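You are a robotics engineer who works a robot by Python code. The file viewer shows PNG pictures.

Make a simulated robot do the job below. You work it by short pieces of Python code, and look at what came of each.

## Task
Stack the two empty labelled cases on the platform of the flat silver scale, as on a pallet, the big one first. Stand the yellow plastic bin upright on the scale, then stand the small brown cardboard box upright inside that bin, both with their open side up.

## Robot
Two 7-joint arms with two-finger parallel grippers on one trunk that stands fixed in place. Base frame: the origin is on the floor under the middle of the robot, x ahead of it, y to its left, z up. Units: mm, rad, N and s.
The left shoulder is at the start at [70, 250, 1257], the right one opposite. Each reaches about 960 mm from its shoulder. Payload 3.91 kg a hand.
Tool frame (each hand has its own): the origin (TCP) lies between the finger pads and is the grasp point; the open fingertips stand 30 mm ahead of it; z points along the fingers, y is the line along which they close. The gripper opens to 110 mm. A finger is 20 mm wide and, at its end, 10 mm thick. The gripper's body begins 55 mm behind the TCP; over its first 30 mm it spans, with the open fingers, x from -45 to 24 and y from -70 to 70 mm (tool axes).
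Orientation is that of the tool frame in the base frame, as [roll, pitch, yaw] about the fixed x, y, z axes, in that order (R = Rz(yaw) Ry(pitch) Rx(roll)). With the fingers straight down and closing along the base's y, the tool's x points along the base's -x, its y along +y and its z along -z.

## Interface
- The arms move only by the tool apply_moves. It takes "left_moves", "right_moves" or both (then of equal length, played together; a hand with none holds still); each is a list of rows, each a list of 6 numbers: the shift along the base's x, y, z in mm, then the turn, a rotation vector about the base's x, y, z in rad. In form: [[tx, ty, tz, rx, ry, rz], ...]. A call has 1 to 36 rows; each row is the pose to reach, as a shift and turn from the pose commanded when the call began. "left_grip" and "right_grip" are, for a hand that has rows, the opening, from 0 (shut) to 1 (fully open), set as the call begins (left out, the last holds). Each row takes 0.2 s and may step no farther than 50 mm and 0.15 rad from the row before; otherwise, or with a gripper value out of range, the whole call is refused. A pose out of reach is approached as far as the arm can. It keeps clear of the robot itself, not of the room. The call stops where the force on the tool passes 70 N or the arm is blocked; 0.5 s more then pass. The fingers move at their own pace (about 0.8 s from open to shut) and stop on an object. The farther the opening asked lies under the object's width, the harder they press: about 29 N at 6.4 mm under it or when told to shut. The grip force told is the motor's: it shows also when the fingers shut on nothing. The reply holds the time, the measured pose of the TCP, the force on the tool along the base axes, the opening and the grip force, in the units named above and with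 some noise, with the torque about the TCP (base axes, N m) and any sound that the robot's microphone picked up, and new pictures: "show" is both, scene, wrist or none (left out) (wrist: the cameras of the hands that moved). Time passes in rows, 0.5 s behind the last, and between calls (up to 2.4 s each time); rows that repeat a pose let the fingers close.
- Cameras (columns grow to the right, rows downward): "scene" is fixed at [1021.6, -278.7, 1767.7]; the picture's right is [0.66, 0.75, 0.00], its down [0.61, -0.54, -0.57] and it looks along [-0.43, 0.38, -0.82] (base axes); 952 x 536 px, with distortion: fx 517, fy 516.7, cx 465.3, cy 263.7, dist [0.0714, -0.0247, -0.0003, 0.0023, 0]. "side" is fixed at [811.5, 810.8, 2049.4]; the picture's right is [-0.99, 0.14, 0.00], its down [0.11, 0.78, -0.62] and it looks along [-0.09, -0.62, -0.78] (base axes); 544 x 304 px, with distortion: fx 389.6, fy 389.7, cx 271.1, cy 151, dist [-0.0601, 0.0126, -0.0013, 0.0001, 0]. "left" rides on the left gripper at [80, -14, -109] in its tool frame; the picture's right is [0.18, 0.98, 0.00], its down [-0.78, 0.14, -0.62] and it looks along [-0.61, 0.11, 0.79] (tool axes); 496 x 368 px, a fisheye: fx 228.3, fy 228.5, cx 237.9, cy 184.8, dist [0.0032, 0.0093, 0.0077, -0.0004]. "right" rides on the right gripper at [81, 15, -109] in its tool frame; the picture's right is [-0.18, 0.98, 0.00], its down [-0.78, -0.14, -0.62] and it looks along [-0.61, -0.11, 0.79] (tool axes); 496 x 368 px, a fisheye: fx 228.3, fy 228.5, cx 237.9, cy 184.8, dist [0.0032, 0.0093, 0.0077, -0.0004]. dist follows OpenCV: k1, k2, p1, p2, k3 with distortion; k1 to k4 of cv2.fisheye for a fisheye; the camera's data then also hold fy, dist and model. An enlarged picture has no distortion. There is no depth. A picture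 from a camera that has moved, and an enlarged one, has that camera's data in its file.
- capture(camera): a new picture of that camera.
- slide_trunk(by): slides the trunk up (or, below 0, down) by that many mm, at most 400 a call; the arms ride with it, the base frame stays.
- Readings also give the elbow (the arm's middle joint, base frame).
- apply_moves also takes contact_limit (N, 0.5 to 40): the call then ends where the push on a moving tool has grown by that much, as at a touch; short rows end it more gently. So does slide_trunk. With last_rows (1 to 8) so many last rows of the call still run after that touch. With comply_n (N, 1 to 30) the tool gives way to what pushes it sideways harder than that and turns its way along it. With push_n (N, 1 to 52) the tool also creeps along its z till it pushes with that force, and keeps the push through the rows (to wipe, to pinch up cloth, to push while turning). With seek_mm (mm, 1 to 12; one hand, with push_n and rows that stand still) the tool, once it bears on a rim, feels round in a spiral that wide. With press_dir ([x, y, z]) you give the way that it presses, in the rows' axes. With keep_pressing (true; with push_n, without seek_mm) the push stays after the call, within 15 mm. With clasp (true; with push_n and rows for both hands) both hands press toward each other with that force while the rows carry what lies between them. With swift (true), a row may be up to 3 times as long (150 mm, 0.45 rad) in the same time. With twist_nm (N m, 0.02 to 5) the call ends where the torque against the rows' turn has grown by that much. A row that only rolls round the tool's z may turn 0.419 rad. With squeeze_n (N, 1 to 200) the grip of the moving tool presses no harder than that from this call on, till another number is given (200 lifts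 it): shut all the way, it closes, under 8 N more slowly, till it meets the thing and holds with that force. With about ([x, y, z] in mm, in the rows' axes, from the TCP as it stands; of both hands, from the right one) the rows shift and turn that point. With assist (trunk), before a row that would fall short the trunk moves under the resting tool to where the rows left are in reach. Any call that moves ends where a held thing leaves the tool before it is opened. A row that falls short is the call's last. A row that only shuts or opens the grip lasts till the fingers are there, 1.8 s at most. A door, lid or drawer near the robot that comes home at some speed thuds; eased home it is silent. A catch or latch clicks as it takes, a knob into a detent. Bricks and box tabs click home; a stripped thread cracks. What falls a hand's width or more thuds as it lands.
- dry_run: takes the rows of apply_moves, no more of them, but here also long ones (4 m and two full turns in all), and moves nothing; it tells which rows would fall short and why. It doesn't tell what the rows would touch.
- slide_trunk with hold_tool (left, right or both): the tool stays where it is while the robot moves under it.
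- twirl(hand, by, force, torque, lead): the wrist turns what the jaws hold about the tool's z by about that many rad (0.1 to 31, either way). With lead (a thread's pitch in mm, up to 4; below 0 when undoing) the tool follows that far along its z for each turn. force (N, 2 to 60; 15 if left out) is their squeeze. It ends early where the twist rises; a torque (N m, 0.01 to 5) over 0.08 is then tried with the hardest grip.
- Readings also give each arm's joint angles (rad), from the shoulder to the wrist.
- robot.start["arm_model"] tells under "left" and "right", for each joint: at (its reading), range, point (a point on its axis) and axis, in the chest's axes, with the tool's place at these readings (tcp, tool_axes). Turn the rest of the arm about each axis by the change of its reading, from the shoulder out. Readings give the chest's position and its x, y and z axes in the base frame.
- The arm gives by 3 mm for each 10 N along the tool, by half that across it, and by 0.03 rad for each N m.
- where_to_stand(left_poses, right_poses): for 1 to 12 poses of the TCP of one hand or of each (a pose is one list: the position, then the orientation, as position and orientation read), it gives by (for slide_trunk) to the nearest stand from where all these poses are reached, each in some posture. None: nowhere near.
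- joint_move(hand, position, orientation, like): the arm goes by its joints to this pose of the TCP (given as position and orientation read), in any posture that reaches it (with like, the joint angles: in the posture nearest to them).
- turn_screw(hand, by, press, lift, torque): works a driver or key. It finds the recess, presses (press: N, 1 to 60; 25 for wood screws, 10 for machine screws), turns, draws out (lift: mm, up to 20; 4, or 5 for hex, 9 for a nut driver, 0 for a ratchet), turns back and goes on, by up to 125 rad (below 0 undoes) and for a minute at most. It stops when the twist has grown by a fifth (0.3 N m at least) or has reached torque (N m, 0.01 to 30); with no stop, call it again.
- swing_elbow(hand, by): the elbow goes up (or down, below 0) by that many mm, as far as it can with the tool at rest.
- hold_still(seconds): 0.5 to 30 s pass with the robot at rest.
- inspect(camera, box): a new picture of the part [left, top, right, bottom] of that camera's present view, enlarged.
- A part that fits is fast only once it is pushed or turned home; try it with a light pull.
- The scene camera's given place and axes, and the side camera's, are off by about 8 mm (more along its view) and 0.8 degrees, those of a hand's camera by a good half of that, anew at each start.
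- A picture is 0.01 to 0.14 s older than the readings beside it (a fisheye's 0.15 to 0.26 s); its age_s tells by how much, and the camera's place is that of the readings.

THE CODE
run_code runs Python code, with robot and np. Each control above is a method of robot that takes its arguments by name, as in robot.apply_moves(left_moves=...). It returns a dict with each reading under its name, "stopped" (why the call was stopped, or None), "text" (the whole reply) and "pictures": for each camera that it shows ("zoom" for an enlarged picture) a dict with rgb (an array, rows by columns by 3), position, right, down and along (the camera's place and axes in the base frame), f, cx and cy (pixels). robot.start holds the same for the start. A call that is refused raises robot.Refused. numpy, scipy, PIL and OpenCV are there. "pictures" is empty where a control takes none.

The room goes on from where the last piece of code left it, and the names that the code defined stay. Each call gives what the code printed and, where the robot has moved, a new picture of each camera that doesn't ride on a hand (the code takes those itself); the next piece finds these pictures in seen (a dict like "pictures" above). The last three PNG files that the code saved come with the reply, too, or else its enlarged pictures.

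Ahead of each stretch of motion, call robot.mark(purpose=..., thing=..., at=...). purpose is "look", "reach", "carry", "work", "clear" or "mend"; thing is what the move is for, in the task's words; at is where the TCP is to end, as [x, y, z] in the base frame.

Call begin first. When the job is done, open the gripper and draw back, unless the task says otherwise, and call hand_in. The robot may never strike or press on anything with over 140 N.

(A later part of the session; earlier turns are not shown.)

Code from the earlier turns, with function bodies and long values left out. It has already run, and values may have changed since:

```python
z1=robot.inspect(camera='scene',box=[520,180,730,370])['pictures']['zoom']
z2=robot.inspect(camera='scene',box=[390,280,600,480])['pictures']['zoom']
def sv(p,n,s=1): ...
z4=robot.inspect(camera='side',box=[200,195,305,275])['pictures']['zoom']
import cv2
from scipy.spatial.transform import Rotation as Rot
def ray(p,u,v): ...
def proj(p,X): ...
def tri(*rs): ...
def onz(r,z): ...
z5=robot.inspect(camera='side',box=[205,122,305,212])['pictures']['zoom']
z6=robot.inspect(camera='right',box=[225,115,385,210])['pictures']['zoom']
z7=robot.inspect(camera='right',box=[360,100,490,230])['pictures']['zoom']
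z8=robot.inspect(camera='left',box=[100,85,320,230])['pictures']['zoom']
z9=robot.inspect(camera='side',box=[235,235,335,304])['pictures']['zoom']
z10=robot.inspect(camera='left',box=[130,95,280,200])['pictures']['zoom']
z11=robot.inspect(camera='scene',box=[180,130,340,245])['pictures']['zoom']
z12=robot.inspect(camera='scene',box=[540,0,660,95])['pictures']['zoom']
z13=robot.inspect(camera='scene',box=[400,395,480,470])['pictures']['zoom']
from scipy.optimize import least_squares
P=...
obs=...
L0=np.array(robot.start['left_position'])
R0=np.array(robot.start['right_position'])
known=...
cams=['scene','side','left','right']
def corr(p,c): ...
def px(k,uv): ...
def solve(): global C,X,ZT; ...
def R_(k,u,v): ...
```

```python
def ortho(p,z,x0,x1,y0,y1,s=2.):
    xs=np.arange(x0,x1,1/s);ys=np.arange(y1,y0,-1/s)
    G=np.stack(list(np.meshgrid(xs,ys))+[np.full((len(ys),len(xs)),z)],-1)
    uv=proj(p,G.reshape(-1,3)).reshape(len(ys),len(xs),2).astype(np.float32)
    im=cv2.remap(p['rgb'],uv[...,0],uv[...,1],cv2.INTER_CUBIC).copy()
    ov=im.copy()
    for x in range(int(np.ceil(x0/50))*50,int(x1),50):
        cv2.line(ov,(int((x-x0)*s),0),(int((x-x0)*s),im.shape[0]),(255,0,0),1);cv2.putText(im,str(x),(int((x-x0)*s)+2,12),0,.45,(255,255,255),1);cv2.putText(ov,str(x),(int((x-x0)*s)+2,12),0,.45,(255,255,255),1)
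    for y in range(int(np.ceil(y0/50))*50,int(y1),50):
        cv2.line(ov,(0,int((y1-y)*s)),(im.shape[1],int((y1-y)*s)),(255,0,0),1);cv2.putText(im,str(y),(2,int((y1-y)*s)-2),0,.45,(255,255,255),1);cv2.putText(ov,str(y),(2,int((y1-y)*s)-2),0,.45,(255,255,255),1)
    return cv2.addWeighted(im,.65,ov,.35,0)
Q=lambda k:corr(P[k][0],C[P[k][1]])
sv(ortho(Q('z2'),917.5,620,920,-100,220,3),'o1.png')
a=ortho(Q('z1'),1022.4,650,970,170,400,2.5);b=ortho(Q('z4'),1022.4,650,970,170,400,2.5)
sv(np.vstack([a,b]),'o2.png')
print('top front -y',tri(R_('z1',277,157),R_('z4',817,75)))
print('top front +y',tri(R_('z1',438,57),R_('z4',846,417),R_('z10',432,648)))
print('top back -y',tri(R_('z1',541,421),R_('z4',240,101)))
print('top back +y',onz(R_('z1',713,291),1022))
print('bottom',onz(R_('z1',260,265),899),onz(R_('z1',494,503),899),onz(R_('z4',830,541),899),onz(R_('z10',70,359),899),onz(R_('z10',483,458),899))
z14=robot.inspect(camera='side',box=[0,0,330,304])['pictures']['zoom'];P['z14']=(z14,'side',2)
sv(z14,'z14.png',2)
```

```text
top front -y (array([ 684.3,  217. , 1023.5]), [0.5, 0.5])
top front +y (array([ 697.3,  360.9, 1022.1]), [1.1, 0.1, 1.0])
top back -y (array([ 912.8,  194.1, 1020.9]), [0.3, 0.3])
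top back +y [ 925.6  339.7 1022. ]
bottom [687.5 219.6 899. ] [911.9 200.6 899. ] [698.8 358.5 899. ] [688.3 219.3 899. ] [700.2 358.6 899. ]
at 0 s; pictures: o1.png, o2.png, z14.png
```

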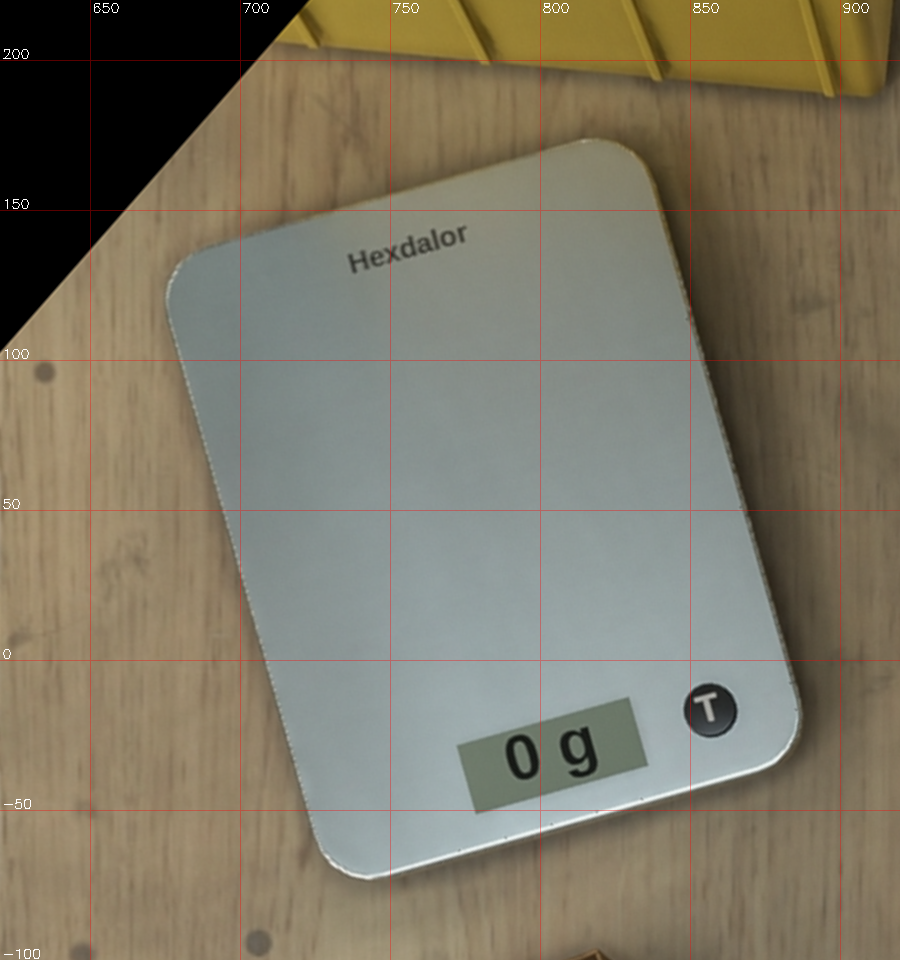

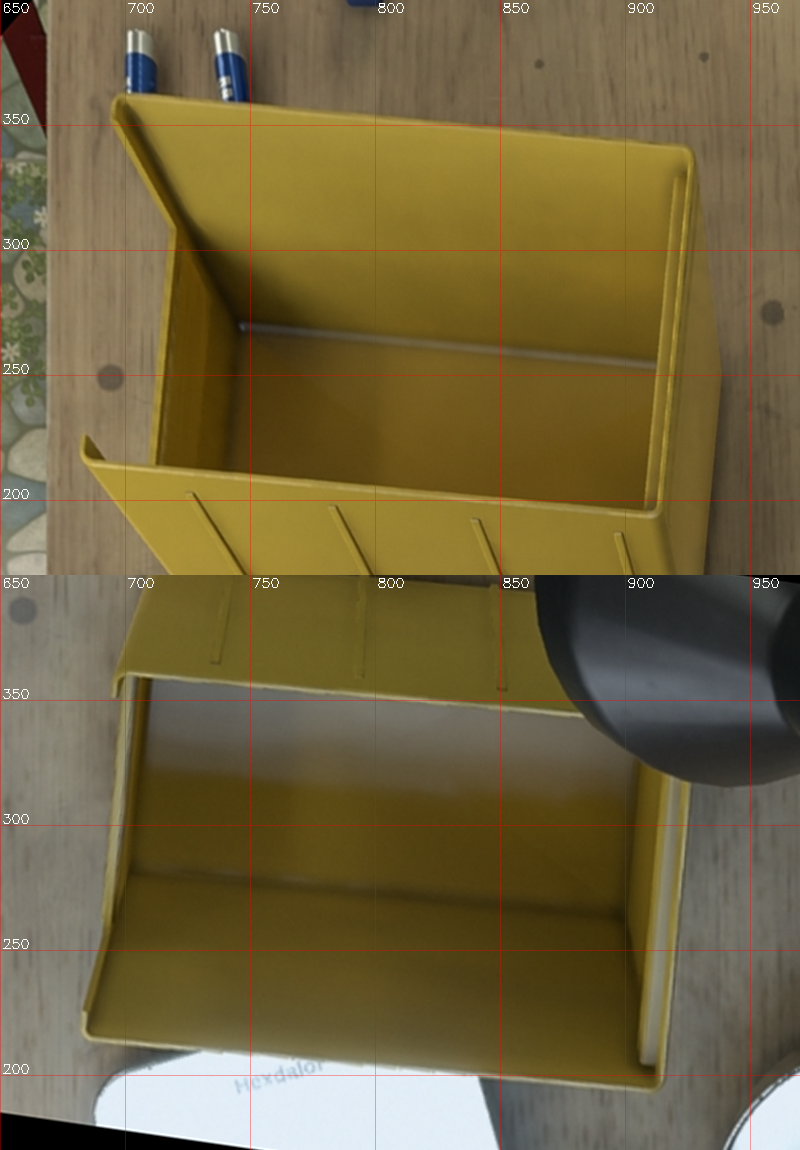

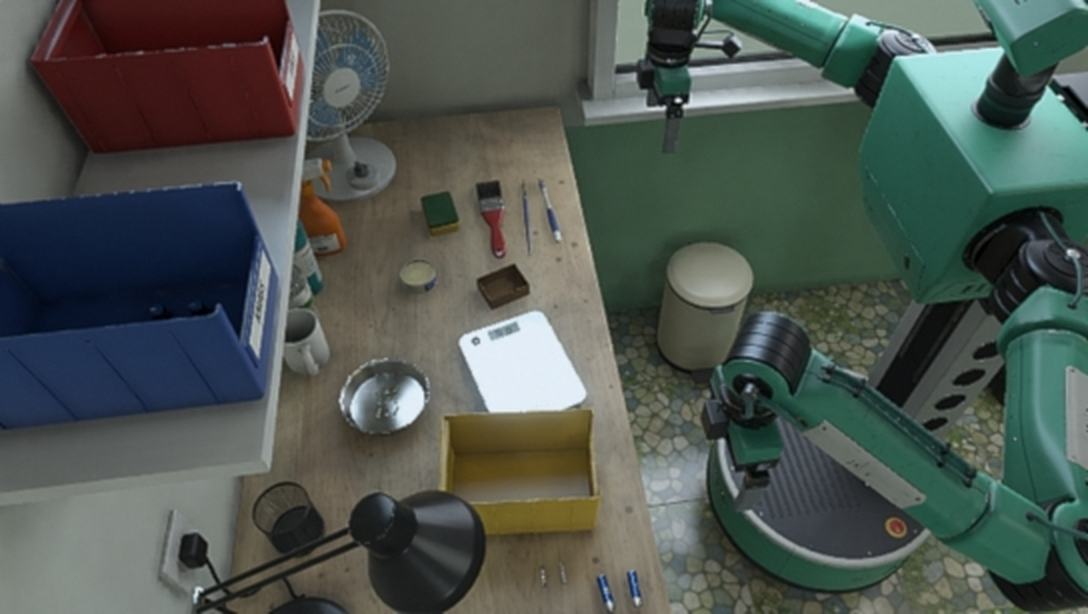

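```python
P['s0']=(robot.start['pictures']['scene'],'scene',1);P['d0']=(robot.start['pictures']['side'],'side',1)
print('lamp cap',tri(R_('s0',910,92),R_('z14',378,517)))
print('lamp mouth',tri(R_('s0',832,140),R_('z14',428,552)))
# shelf edge: two planes
def plane(k,a,b):
    o,d1=R_(k,*a);_,d2=R_(k,*b);n=np.cross(d1,d2);return n/np.linalg.norm(n),o
n1,o1=plane('s0',(553,535),(757,323));n2,o2=plane('z14',(313,0),(263,465))
for y in(-200,0,200,400):
    print('shelf',np.linalg.solve(np.array([n1,n2,[0,1,0]]),[n1@o1,n2@o2,y]).round())
z15=robot.inspect(camera='side',box=[300,0,390,85])['pictures']['zoom'];P['z15']=(z15,'side',2)
z16=robot.inspect(camera='side',box=[330,150,430,262])['pictures']['zoom'];P['z16']=(z16,'side',2)
def draw(k,pts,name):
    q=Q(k);s=P[k][2];im=cv2.resize(q['rgb'],None,fx=s,fy=s,interpolation=cv2.INTER_CUBIC)
    for uv in proj(q,pts): cv2.circle(im,tuple(int(round((a+.5)*s-.5)) for a in uv),3,(255,0,0),-1)
    sv(im,name)
Rd=np.diag([-1,1,-1.])
tp=np.array([[0,55,30],[0,-55,30],[81,15,-109],[24,70,-55],[-45,70,-55],[24,70,-85],[-45,70,-85],[0,0,-190]])
draw('z15',R0+tp@Rd.T,'z15.png');tp[2]=[80,-14,-109];draw('z16',L0+tp@Rd.T,'z16.png')
print('front wall top',tri(R_('z1',415,120),R_('z10',427,546)))
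```

```text
lamp cap (array([ 954.8,  488.5, 1337.8]), [3.0, 3.0])
lamp mouth (array([ 919.2,  490.8, 1237.1]), [2.1, 2.1])
shelf [1017. -200. 1488.]
shelf [1018.    0. 1485.]
shelf [1018.  200. 1483.]
shelf [1019.  400. 1480.]
front wall top (array([699.6, 350.5, 965.6]), [0.1, 0.1])
at 0 s; pictures: z15.png, z16.png
```

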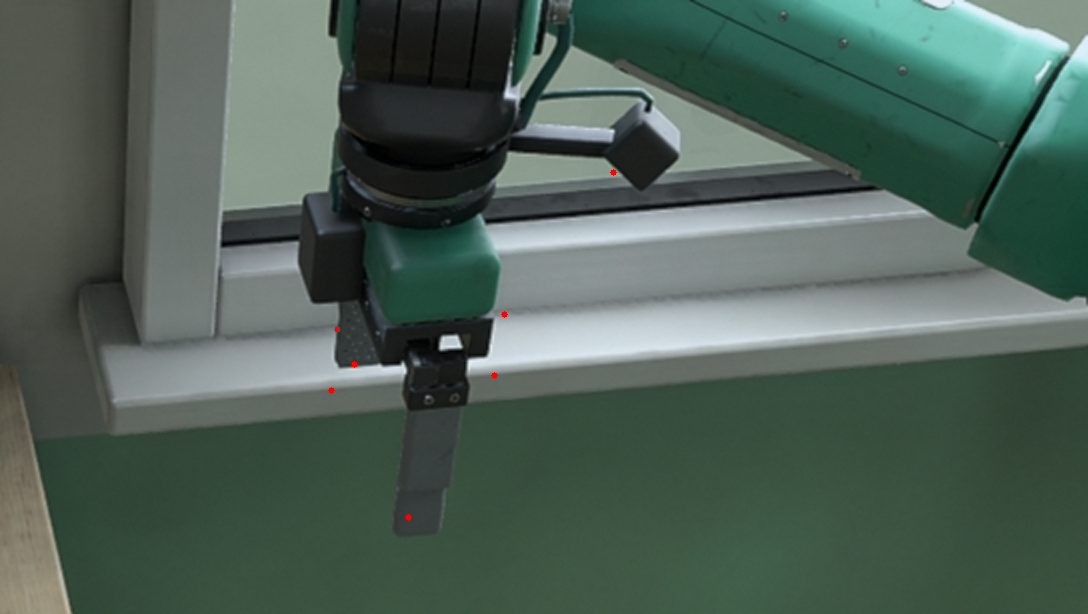

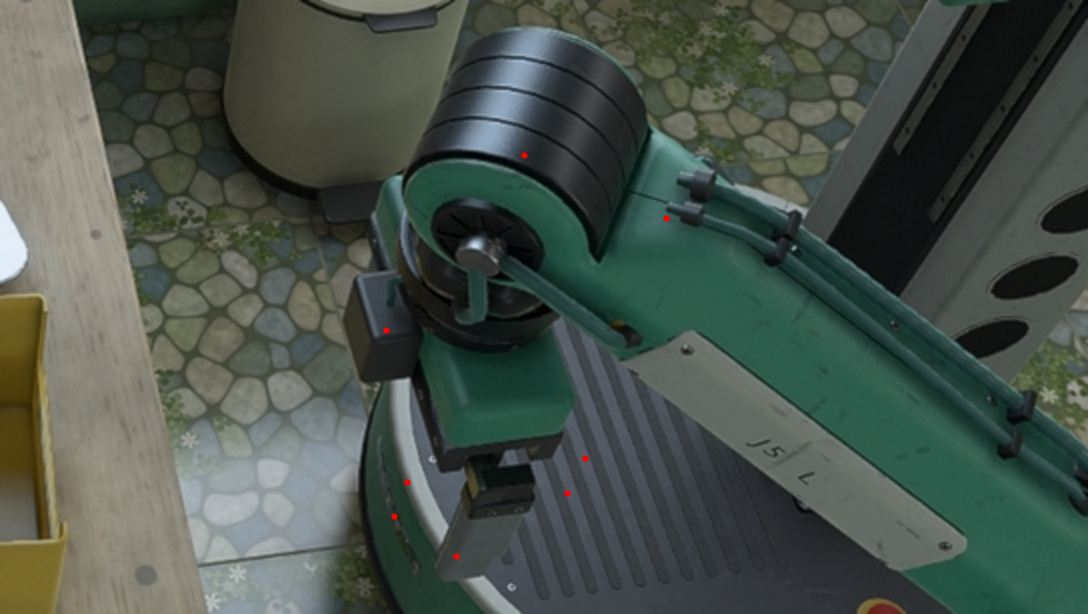

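```python
def Rt(yaw,tilt=0,roll=0):  # degrees; tilt leans the fingers forward
    return Rot.from_euler('z',yaw,degrees=True)*Rot.from_euler('x',roll,degrees=True)*Rot.from_euler('y',-tilt,degrees=True)*Rot.from_matrix(Rd)
uvec=lambda a:np.array([np.cos(np.radians(a)),np.sin(np.radians(a)),0])
Z=np.array([0,0,1.])
cmd={h:[np.array(robot.start[h+'_position'],float),Rot.from_euler('xyz',robot.start[h+'_orientation'])] for h in('left','right')}
def rows_to(h,poses):
    p0,r0=cmd[h]
    return [list(map(float,np.r_[np.array(p)-p0,(r*r0.inv()).as_rotvec()])) for p,r in poses]
pose6=lambda p,r:list(map(float,np.r_[p,r.as_euler('xyz')]))
binC=np.array([804.8,278,0]);binA=-5.45
scC=np.array([781.3,50.3,0]);scA=15.5
gL=binC+6*uvec(binA)+73.1*uvec(binA+90)+1004*Z;rL=Rt(binA,20,-1)
tgtC=scC+13*uvec(scA+90)
pL=tgtC+6*uvec(scA)+73.1*uvec(scA+90)+1023*Z;rL2=Rt(scA,20,-1)
preL=gL-80*rL.apply(Z)
print(gL,preL,pL,tgtC,rL.as_matrix().round(3))
print(robot.dry_run(left_moves=rows_to('left',[(preL,rL),(gL,rL),(gL+50*Z,rL),(pL+30*Z,rL2),(pL,rL2),(pL-90*rL2.apply(Z),rL2)]))['text'])
Bc=np.mean([X[k] for k in('B1','B2','B3','B4')],0);print(Bc)
gR=np.r_[Bc[:2],937];rR=Rt(-69);rR2=Rt(scA-90)
for off in(0,-20,-30):
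    pR=tgtC+off*uvec(scA)-5*uvec(scA+90)+959*Z
    print(off,robot.dry_run(right_moves=rows_to('right',[(gR+70*Z,rR),(gR,rR),(gR+175*Z,rR),(pR+155*Z,rR2),(pR,rR2)]))['text'])
for z in(930,940,950): print(z,onz(R_('z2',748,400),z),onz(R_('z2',775,335),z),onz(R_('z2',830,305),z),onz(R_('z5',203,495),z))
```

```text
[ 817.71570051  350.19968615 1004.        ] [ 790.60238743  354.10447271 1079.16396008] [ 764.07255854  134.87201228 1023.        ] [777.82590111  62.82719589   0.        ] [[-0.936  0.095  0.339]
 [ 0.083  0.995 -0.049]
 [-0.342 -0.017 -0.94 ]]
every row is in reach
[ 794.11664378 -142.47390861  928.46115133]
0 right hand would fall short: row 5 (row 5: the arm is stretched; short by 48.0 mm and 0.0 rad; the last pose is in reach with the trunk moved by -50.0 mm; with assist the robot looks for a place from which the rows are in reach)
-20 every row is in reach
-30 every row is in reach
930 [957.1  48.2 930. ] [941.7  90.5 930. ] [951.5 130.4 930. ] [944.1  83.  930. ]
940 [957.9  44.4 940. ] [942.7  86.2 940. ] [952.3 125.6 940. ] [942.9  89.5 940. ]
950 [958.6  40.6 950. ] [943.6  81.9 950. ] [953.1 120.8 950. ] [941.8  96.  950. ]
at 0 s; pictures: scene, side
```

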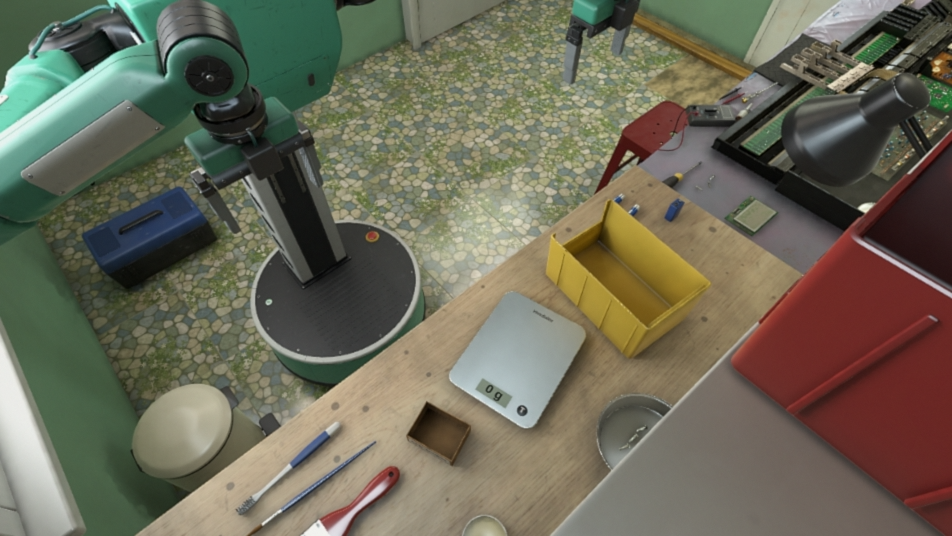

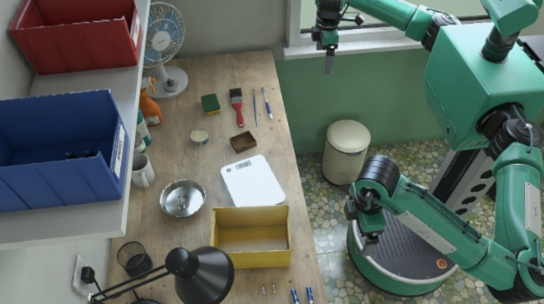

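```python
from scipy.spatial.transform import Slerp
from math import comb
def bez(ctrl,r0,r1,n,ra=0,rb=1,ease=True):
    ctrl=np.array(ctrl,float);m=len(ctrl)-1
    t=np.linspace(0,1,400)
    pts=sum(comb(m,i)*(t**i*(1-t)**(m-i))[:,None]*ctrl[i] for i in range(m+1))
    s=np.r_[0,np.cumsum(np.linalg.norm(np.diff(pts,axis=0),axis=1))];s/=s[-1]
    sl=Slerp([0,1],Rot.concatenate([r0,r1]));out=[]
    for k in range(1,n+1):
        a=k/n
        if ease: a=.25*a+.75*(3*a*a-2*a**3)
        out.append((np.array([np.interp(a,s,pts[:,j]) for j in range(3)]),sl(float(np.clip((a-ra)/(rb-ra),0,1)))))
    return out
def go(h,poses,grip=None,**kw):
    a={h+'_moves':rows_to(h,poses)}
    if grip is not None:a[h+'_grip']=grip
    r=robot.apply_moves(**a,**kw)
    if r['stopped']: cmd[h]=[np.array(r[h+'_position'],float),Rot.from_euler('xyz',r[h+'_orientation'])]
    else: cmd[h]=[np.array(poses[-1][0],float),poses[-1][1]]
    print(r['text']);return r
robot.mark(purpose='reach',thing='yellow plastic bin',at=gL.round(1).tolist())
p0,r0=cmd['left']
r=go('left',bez([p0,preL-90*rL.apply(Z),preL],r0,rL,11),grip=0.45,show='wrist')
z17=robot.inspect(camera='left',box=[130,70,350,260])['pictures']['zoom'];P['z17']=(z17,'left',2)
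def binpts(c,a,z,hl=115,hw=73.4):
    return np.array([c+s*uvec(a)+w*uvec(a+90)+z*Z for w in(-hw,hw) for s in np.linspace(-hl,hl,9)])
draw('z17',binpts(binC,binA,1022.4),'z17.png')
sv(r['pictures']['left'],'l.png',2)
```

```text
time: 3.5
left_position: [789.7, 351.9, 1082.3]
left_orientation: [-3.123, 0.346, 3.058]
left_force: [0.0, -0.3, 0.4]
left_moment: [-0.02, -0.02, 0.02]
left_grip_width: 48.9
left_gripper_force: 0.1
left_joint angles: [1.443, 0.73, -1.319, 1.201, 1.311, -1.356, 0.37]
left_elbow: [381.4, 502.7, 1222.6]
right_position: [514.6, -164.1, 1280.7]
right_orientation: [-3.14, -0.002, 3.141]
right_force: [-0.5, -0.3, -0.3]
right_moment: [0.01, 0.02, 0.0]
right_grip_width: 109.7
right_gripper_force: 0.0
right_joint angles: [1.773, 0.674, -1.241, 1.855, -1.276, 1.955, -1.876]
right_elbow: [389.6, -484.7, 1329.4]
left joints allow a turn about the tool's z of: [3.316, -2.618]
trunk travel left (down, up): [-692.0, 248.0]
chest position: [6.0, 0.9, 1256.7]
chest axes: [[1.0, 0.0, -0.0044], [0.0, 1.0, -0.0004], [0.0044, 0.0004, 1.0]]
at 3 s; pictures: scene, side, z17.png, l.png
```

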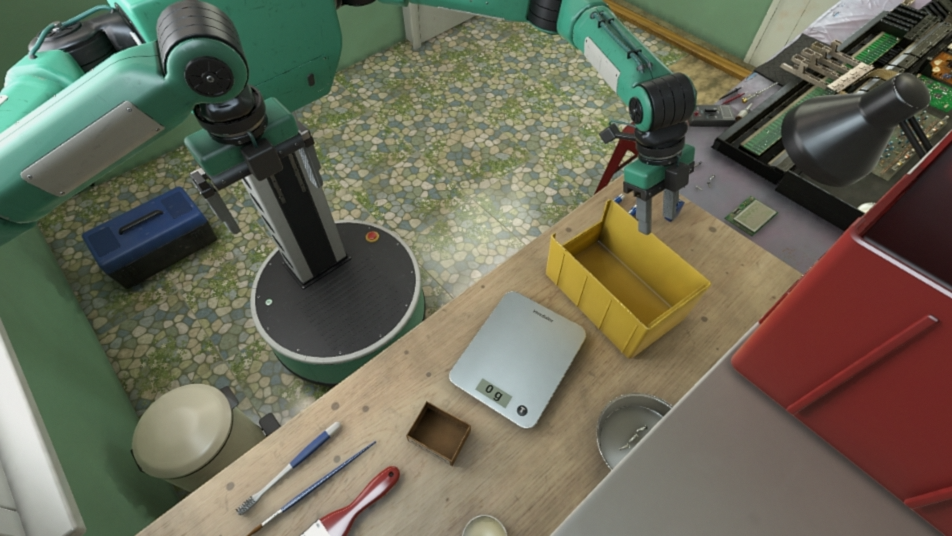

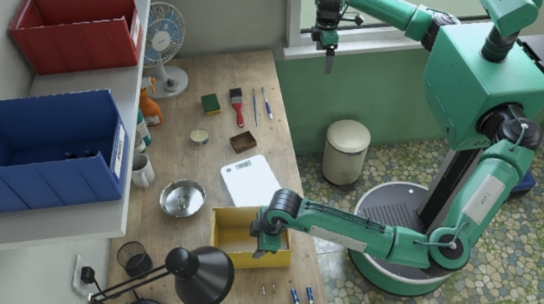

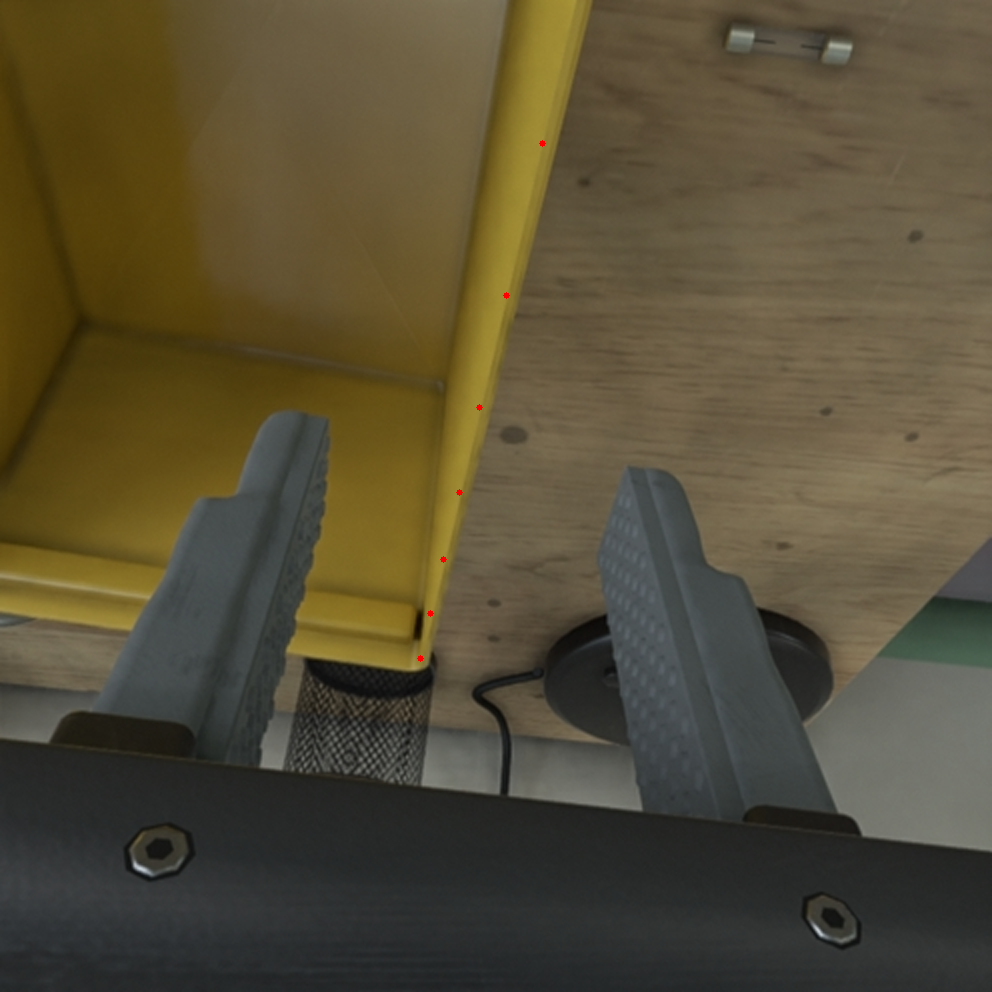

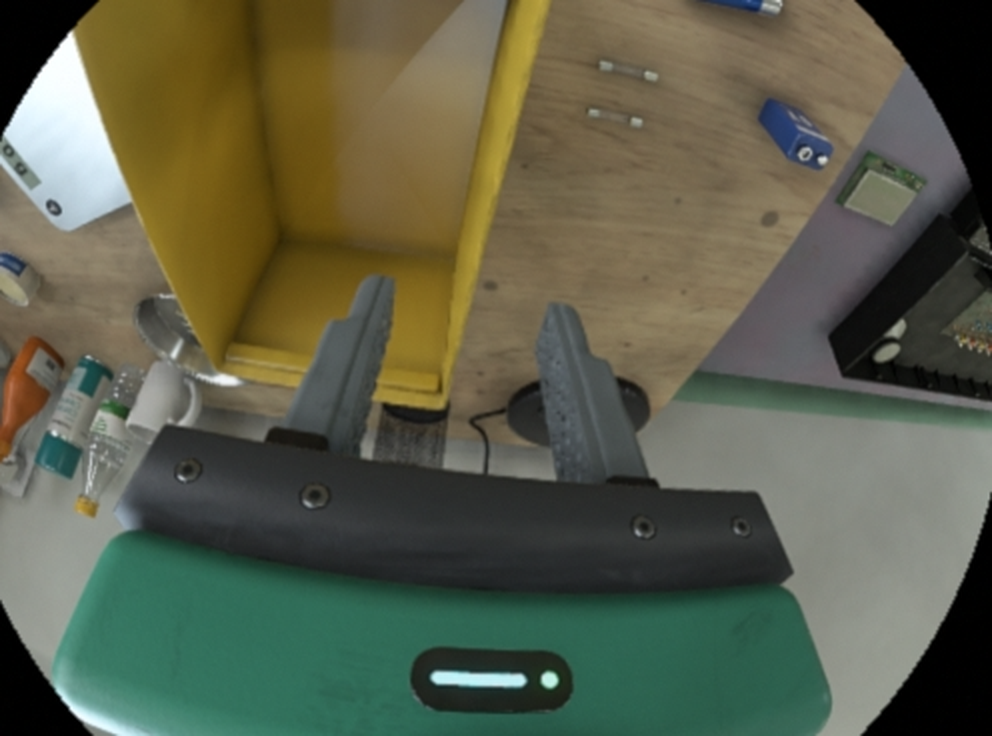

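```python
def sync(h,r): cmd[h]=[np.array(r[h+'_position'],float),Rot.from_euler('xyz',r[h+'_orientation'])]
print(np.degrees((Rot.from_euler('xyz',r['left_orientation'])*rL.inv()).as_rotvec()))
sync('left',r)
p0,r0=cmd['left']
r=go('left',bez([p0,gL],r0,rL,5))
err=np.array(r['left_position'])-gL;print('err',err)
if not r['stopped'] and np.linalg.norm(err)<4 and np.linalg.norm(r['left_force'])<4:
    r=go('left',[(gL,rL)],grip=0,show='wrist')
    sv(r['pictures']['left'],'l.png',2)
```

```text
[0.01379995 0.17193463 0.29616623]
time: 4.9
left_position: [815.4, 351.2, 1003.5]
left_orientation: [-3.117, 0.352, 3.054]
left_force: [-0.3, -0.6, -0.2]
left_moment: [0.01, -0.02, 0.0]
left_grip_width: 48.9
left_gripper_force: 0.1
left_joint angles: [1.36, 0.653, -1.351, 1.042, 1.302, -1.215, 0.291]
left_elbow: [393.0, 478.9, 1192.5]
right_position: [514.6, -164.0, 1280.7]
right_orientation: [-3.14, -0.002, 3.141]
right_force: [-0.7, -0.7, -0.6]
right_moment: [-0.01, 0.03, 0.02]
right_grip_width: 109.7
right_gripper_force: 0.1
right_joint angles: [1.773, 0.672, -1.241, 1.854, -1.274, 1.955, -1.876]
right_elbow: [389.1, -482.6, 1331.3]
left joints allow a turn about the tool's z of: [3.316, -2.793]
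trunk travel left (down, up): [-692.0, 248.0]
chest position: [5.5, 0.0, 1255.5]
chest axes: [[1.0, 0.0001, -0.0045], [-0.0001, 1.0, -0.0004], [0.0045, 0.0004, 1.0]]
err [-2.31570051  1.00031385 -0.5       ]
time: 5.6
left_position: [814.8, 351.5, 1003.1]
left_orientation: [-3.116, 0.352, 3.056]
left_force: [0.6, 0.4, 0.5]
left_mean force: [0.08, 0.07, 0.31]
left_moment: [-0.01, 0.03, 0.16]
left_grip_width: 3.0
left_gripper_force: 28.8
left_joint angles: [1.36, 0.653, -1.351, 1.04, 1.302, -1.215, 0.295]
left_elbow: [393.0, 478.9, 1192.5]
right_position: [514.3, -165.3, 1278.8]
right_orientation: [-3.14, -0.002, 3.141]
right_force: [-0.2, 0.8, 0.2]
right_mean force: [0.07, 0.29, -0.25]
right_moment: [-0.01, -0.02, -0.04]
right_grip_width: 109.7
right_gripper_force: 0.0
right_joint angles: [1.773, 0.674, -1.241, 1.854, -1.274, 1.955, -1.876]
right_elbow: [388.1, -487.4, 1327.8]
left joints allow a turn about the tool's z of: [3.316, -2.793]
trunk travel left (down, up): [-692.0, 248.0]
chest position: [5.5, -0.2, 1255.5]
chest axes: [[1.0, -0.0001, -0.0045], [0.0001, 1.0, -0.0003], [0.0045, 0.0003, 1.0]]
at 6 s; pictures: scene, side, l.png
```

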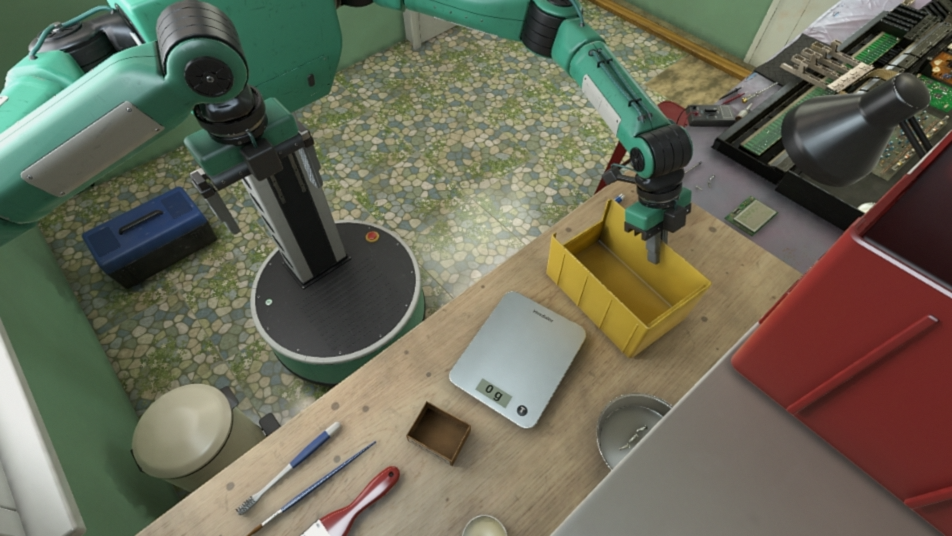

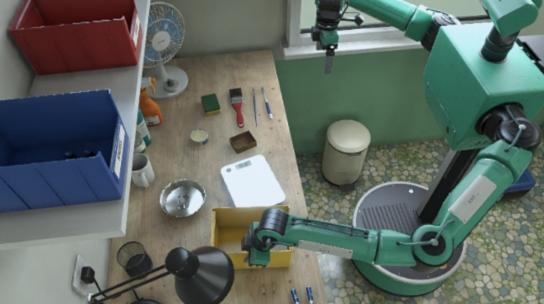

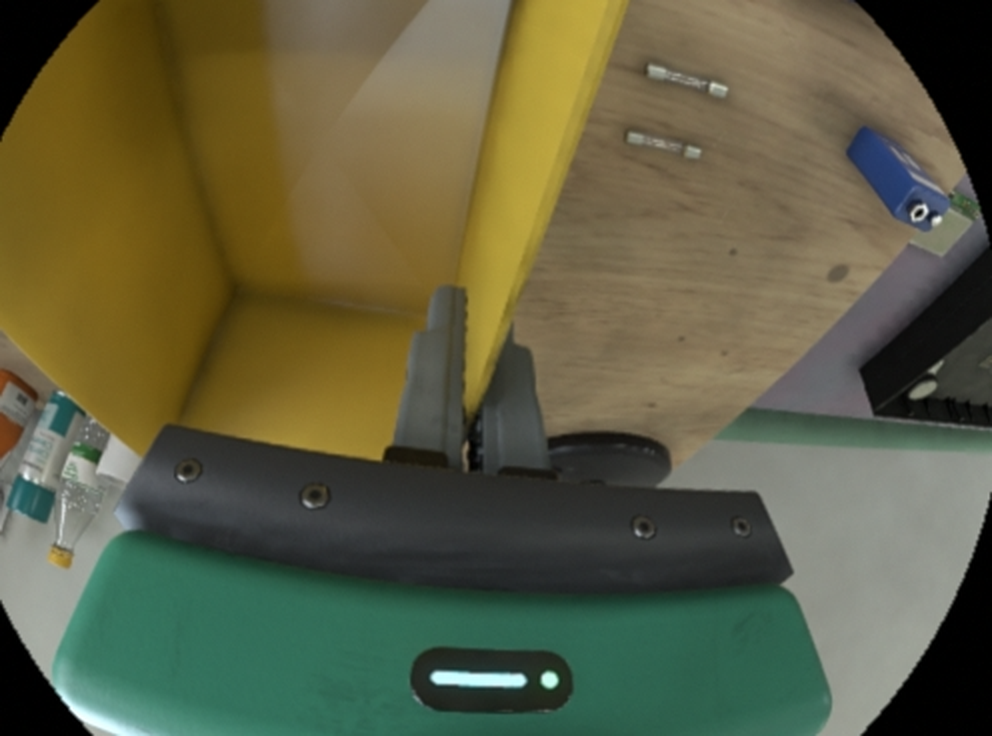

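```python
robot.mark(purpose='carry',thing='yellow plastic bin',at=pL.round(1).tolist())
path=bez([gL,gL+70*Z,gL+90*Z,(gL+pL)/2+[-15,0,65],pL+60*Z,pL+30*Z],rL,rL2,15,ra=.2,rb=.9)
for p,q in path: print((p-gL).round(0),round(np.degrees((q*rL.inv()).magnitude()),1))
r=go('left',path,show='wrist')
sv(r['pictures']['left'],'l.png',2)
z18=robot.inspect(camera='scene',box=[430,240,640,440])['pictures']['zoom'];P['z18']=(z18,'scene',1)
z19=robot.inspect(camera='side',box=[195,135,315,225])['pictures']['zoom'];P['z19']=(z19,'side',2)
pts=np.vstack([binpts(tgtC,scA,1022.4+49),binpts(tgtC,scA,899+49,113,71)[:9]])
draw('z18',pts,'z18.png');draw('z19',pts[:18],'z19.png')
```

```text
[-0. -0.  7.] 0.0
[-0. -0. 20.] 0.0
[-1. -2. 36.] 0.0
[-3. -9. 54.] 0.0
[ -9. -26.  68.] 2.3
[-16. -48.  74.] 4.9
[-23. -73.  76.] 7.6
[-29. -98.  76.] 10.3
[ -36. -122.   76.] 13.0
[ -41. -146.   74.] 15.6
[ -46. -168.   71.] 18.0
[ -49. -187.   67.] 20.1
[ -52. -203.   62.] 21.0
[ -53. -213.   56.] 21.0
[ -54. -215.   49.] 21.0
time: 9.1
left_position: [763.9, 135.4, 1051.8]
left_orientation: [-3.117, 0.351, -2.867]
left_force: [0.3, 0.1, -4.2]
left_moment: [0.22, 0.05, 0.02]
left_grip_width: 3.0
left_gripper_force: 28.6
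left_joint angles: [1.44, 0.414, -1.41, 1.306, 1.112, -1.471, 1.15]
left_elbow: [439.5, 393.8, 1212.0]
right_position: [513.9, -165.7, 1279.5]
right_orientation: [-3.142, -0.002, 3.141]
right_force: [-0.1, 0.2, 0.0]
right_moment: [0.02, 0.02, -0.03]
right_grip_width: 109.7
right_gripper_force: 0.2
right_joint angles: [1.775, 0.672, -1.241, 1.854, -1.274, 1.957, -1.874]
right_elbow: [388.2, -485.9, 1326.0]
left joints allow a turn about the tool's z of: [4.189, -2.618]
trunk travel left (down, up): [-692.0, 248.0]
chest position: [6.1, 0.3, 1255.7]
chest axes: [[1.0, 0.0, -0.005], [0.0, 1.0, 0.0002], [0.005, -0.0002, 1.0]]
at 9 s; pictures: scene, side, l.png, z18.png, z19.png
```

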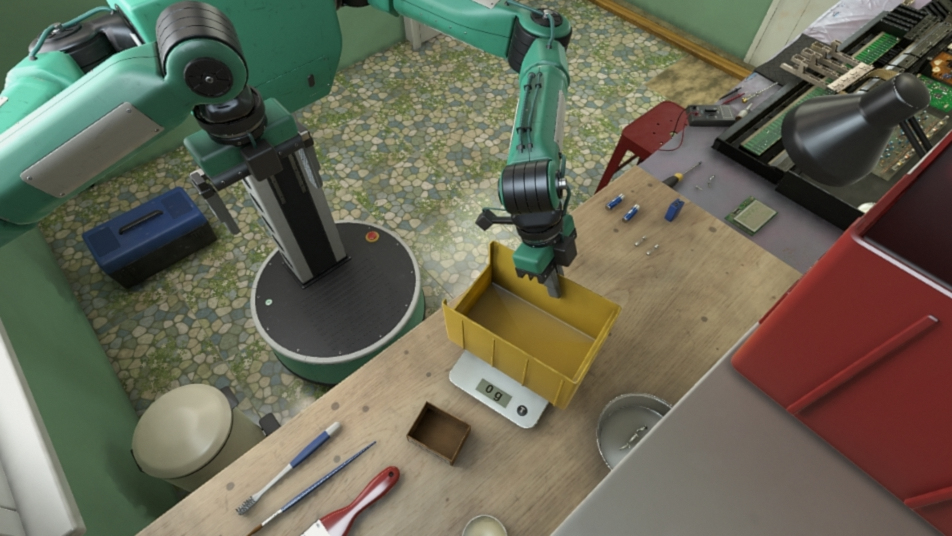

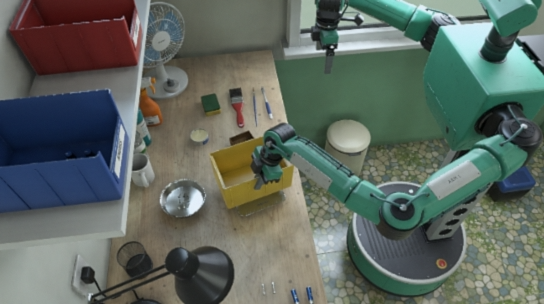

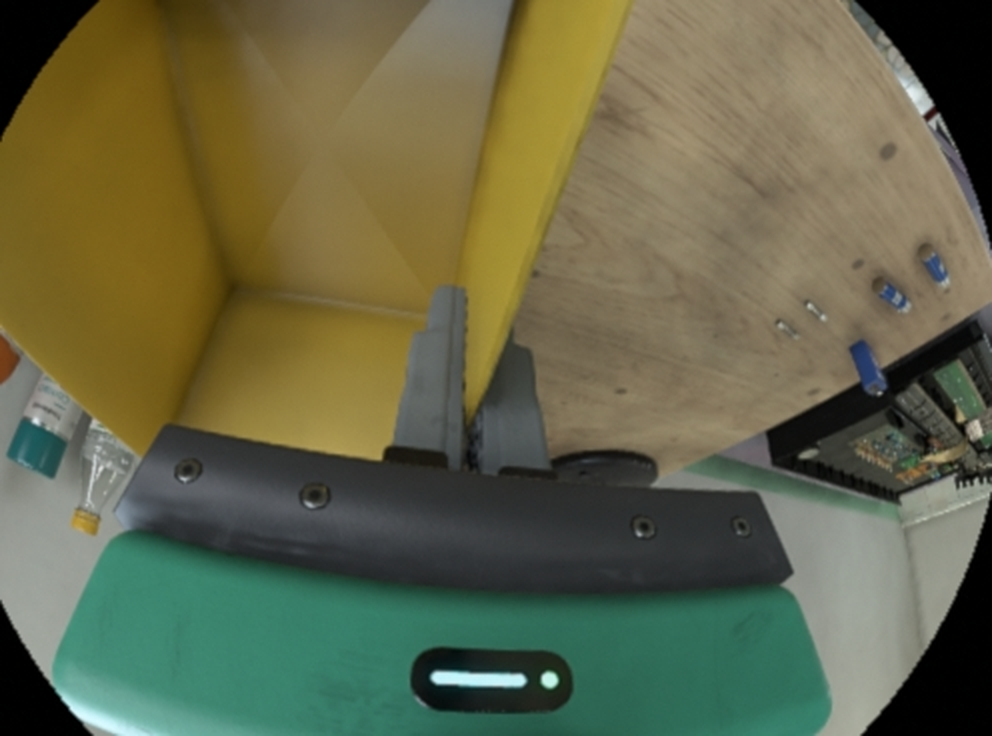

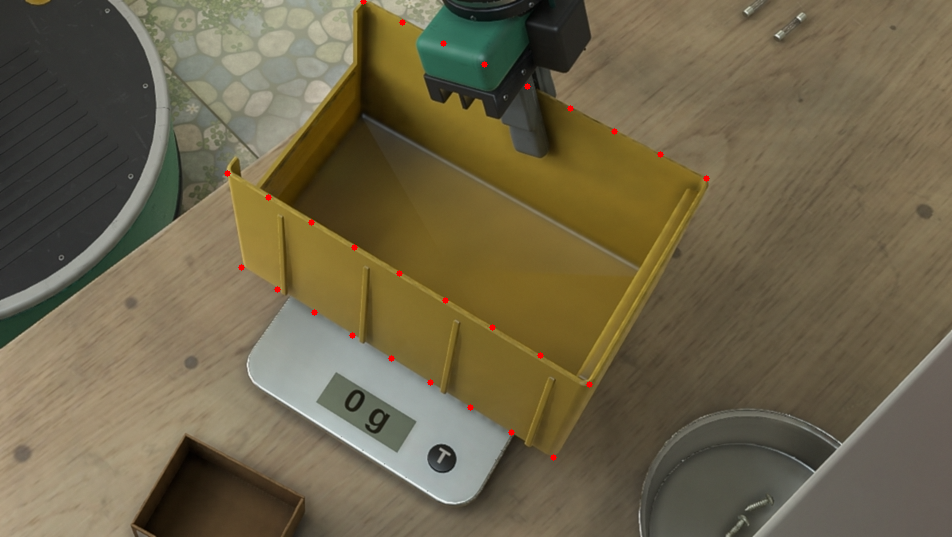

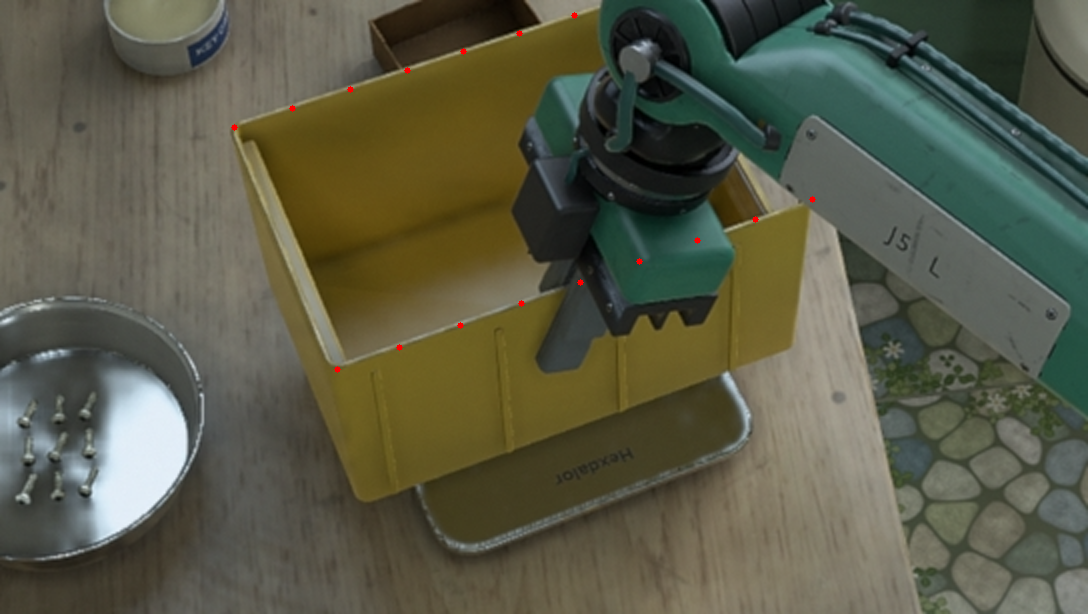

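```python
r=go('left',[(pL+d*Z,rL2) for d in(25,20,15,10,6,3.5,2,.5,-1,-2.5,-4)],contact_limit=3)
z20=robot.inspect(camera='scene',box=[430,240,640,440])['pictures']['zoom'];P['z20']=(z20,'scene',1)
```

```text
time: 11.9
left_position: [763.5, 135.2, 1019.4]
left_orientation: [-3.117, 0.353, -2.87]
left_force: [0.2, -0.1, -2.5]
left_moment: [0.2, -0.03, -0.02]
left_grip_width: 3.0
left_gripper_force: 29.0
left_joint angles: [1.408, 0.414, -1.44, 1.297, 1.094, -1.421, 1.161]
left_elbow: [440.8, 393.7, 1199.6]
right_position: [513.9, -165.9, 1279.4]
right_orientation: [-3.142, -0.002, 3.141]
right_force: [-0.2, -0.4, -0.4]
right_moment: [0.0, -0.01, 0.01]
right_grip_width: 109.7
right_gripper_force: 0.0
right_joint angles: [1.773, 0.674, -1.241, 1.854, -1.274, 1.955, -1.876]
right_elbow: [387.1, -486.0, 1328.1]
left joints allow a turn about the tool's z of: [4.189, -2.618]
trunk travel left (down, up): [-692.0, 248.0]
chest position: [5.9, 0.1, 1256.2]
chest axes: [[1.0, 0.0, -0.0048], [0.0, 1.0, 0.0003], [0.0048, -0.0003, 1.0]]
stopped in row 11 (left hand): the force on the tool changed by as much as was asked; the commanded pose now lies on the row's line, as far along as the tool got
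at 12 s; pictures: scene, side, 036_zoom.png
```

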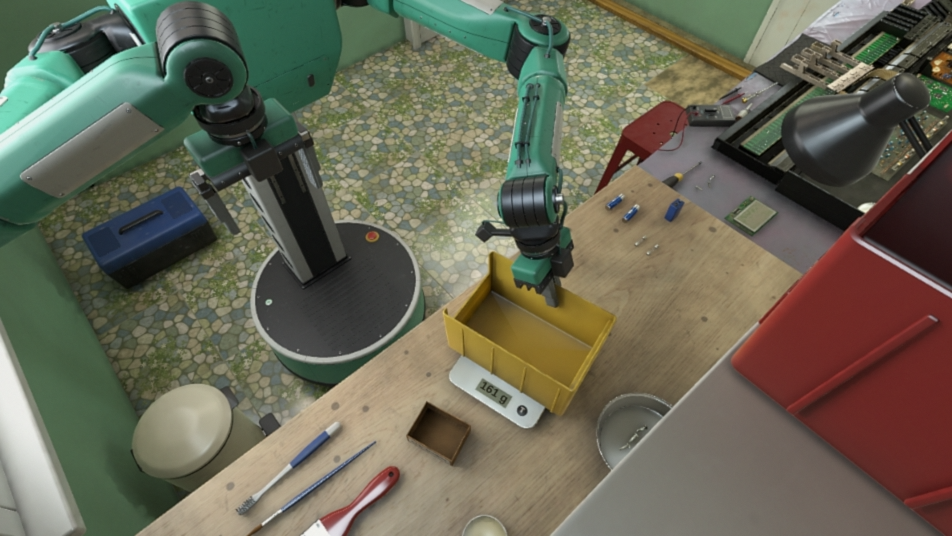

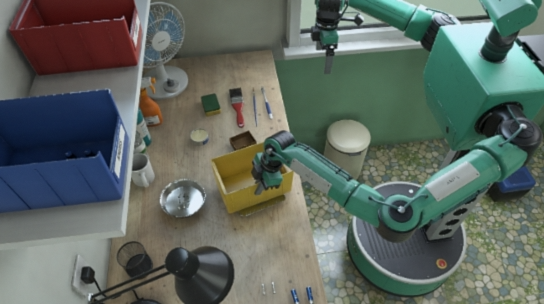

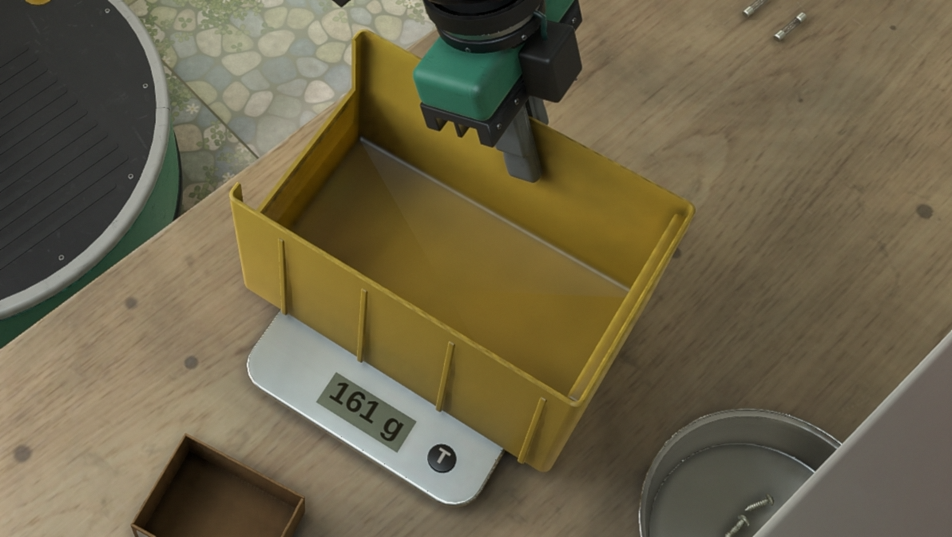

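```python
parkL=np.array([610,340,1180.])
robot.mark(purpose='clear',thing='yellow plastic bin',at=parkL.tolist())
p0,r0=cmd['left']
r=go('left',[(p0,r0)],grip=0.45)
if r['left_grip_width']>40 and not r['stopped']:
    a=r0.apply(Z)
    path=bez([p0,p0-90*a,p0-130*a,p0-160*a,parkL],r0,Rt(5,20),11,ra=.35)
    print([(p-p0).round().tolist() for p,_ in path])
    r=go('left',path)
z21=robot.inspect(camera='scene',box=[400,245,630,470])['pictures']['zoom'];P['z21']=(z21,'scene',1)
z22=robot.inspect(camera='side',box=[195,125,315,225])['pictures']['zoom'];P['z22']=(z22,'side',2)
pts=np.vstack([binpts(tgtC,scA,1022.4+16)]+[X[k] for k in('B1','B2','B3','B4','T')])
draw('z21',pts,'z21.png');draw('z22',pts,'z22.png')
```

```text
time: 12.7
left_position: [762.8, 134.3, 1019.3]
left_orientation: [-3.118, 0.352, -2.869]
left_force: [-0.4, -0.5, -0.5]
left_mean force: [-0.02, 0.05, -0.51]
left_moment: [-0.03, -0.01, 0.02]
left_grip_width: 49.0
left_gripper_force: 0.1
left_joint angles: [1.408, 0.412, -1.44, 1.292, 1.096, -1.421, 1.157]
left_elbow: [437.8, 391.4, 1194.0]
right_position: [513.8, -165.7, 1279.5]
right_orientation: [-3.142, -0.002, 3.141]
right_force: [0.5, 0.1, -0.6]
right_mean force: [-0.32, 0.08, 0.0]
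right_moment: [0.0, -0.02, 0.01]
right_grip_width: 109.7
right_gripper_force: 0.0
right_joint angles: [1.773, 0.672, -1.241, 1.854, -1.274, 1.955, -1.876]
right_elbow: [389.3, -481.5, 1326.0]
left joints allow a turn about the tool's z of: [4.189, -2.618]
trunk travel left (down, up): [-692.0, 248.0]
chest position: [5.8, -0.2, 1256.1]
chest axes: [[1.0, 0.0, -0.0046], [0.0, 1.0, 0.0003], [0.0046, -0.0003, 1.0]]
[[-5.0, -1.0, 14.0], [-14.0, -3.0, 38.0], [-25.0, -4.0, 69.0], [-42.0, 0.0, 105.0], [-64.0, 26.0, 132.0], [-85.0, 63.0, 145.0], [-105.0, 102.0, 152.0], [-122.0, 138.0, 156.0], [-137.0, 169.0, 158.0], [-147.0, 192.0, 160.0], [-154.0, 205.0, 161.0]]
time: 15.5
left_position: [609.3, 338.4, 1179.8]
left_orientation: [3.139, 0.351, -3.05]
left_force: [0.6, -0.5, -0.6]
left_moment: [-0.02, -0.02, 0.03]
left_grip_width: 49.0
left_gripper_force: 0.1
left_joint angles: [1.541, 1.038, -1.253, 1.878, 1.361, -1.639, 0.892]
left_elbow: [290.1, 585.5, 1256.0]
right_position: [512.8, -165.9, 1279.6]
right_orientation: [-3.14, -0.002, 3.141]
right_force: [-0.6, -0.1, -0.1]
right_moment: [0.0, 0.0, -0.04]
right_grip_width: 109.7
right_gripper_force: 0.1
right_joint angles: [1.772, 0.672, -1.243, 1.852, -1.278, 1.953, -1.878]
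right_elbow: [388.5, -485.3, 1332.2]
left joints allow a turn about the tool's z of: [3.84, -2.094]
trunk travel left (down, up): [-692.0, 248.0]
chest position: [4.7, 0.7, 1257.3]
chest axes: [[1.0, 0.0, -0.004], [0.0, 1.0, -0.0005], [0.004, 0.0005, 1.0]]
at 16 s; pictures: scene, side, z21.png, z22.png
```

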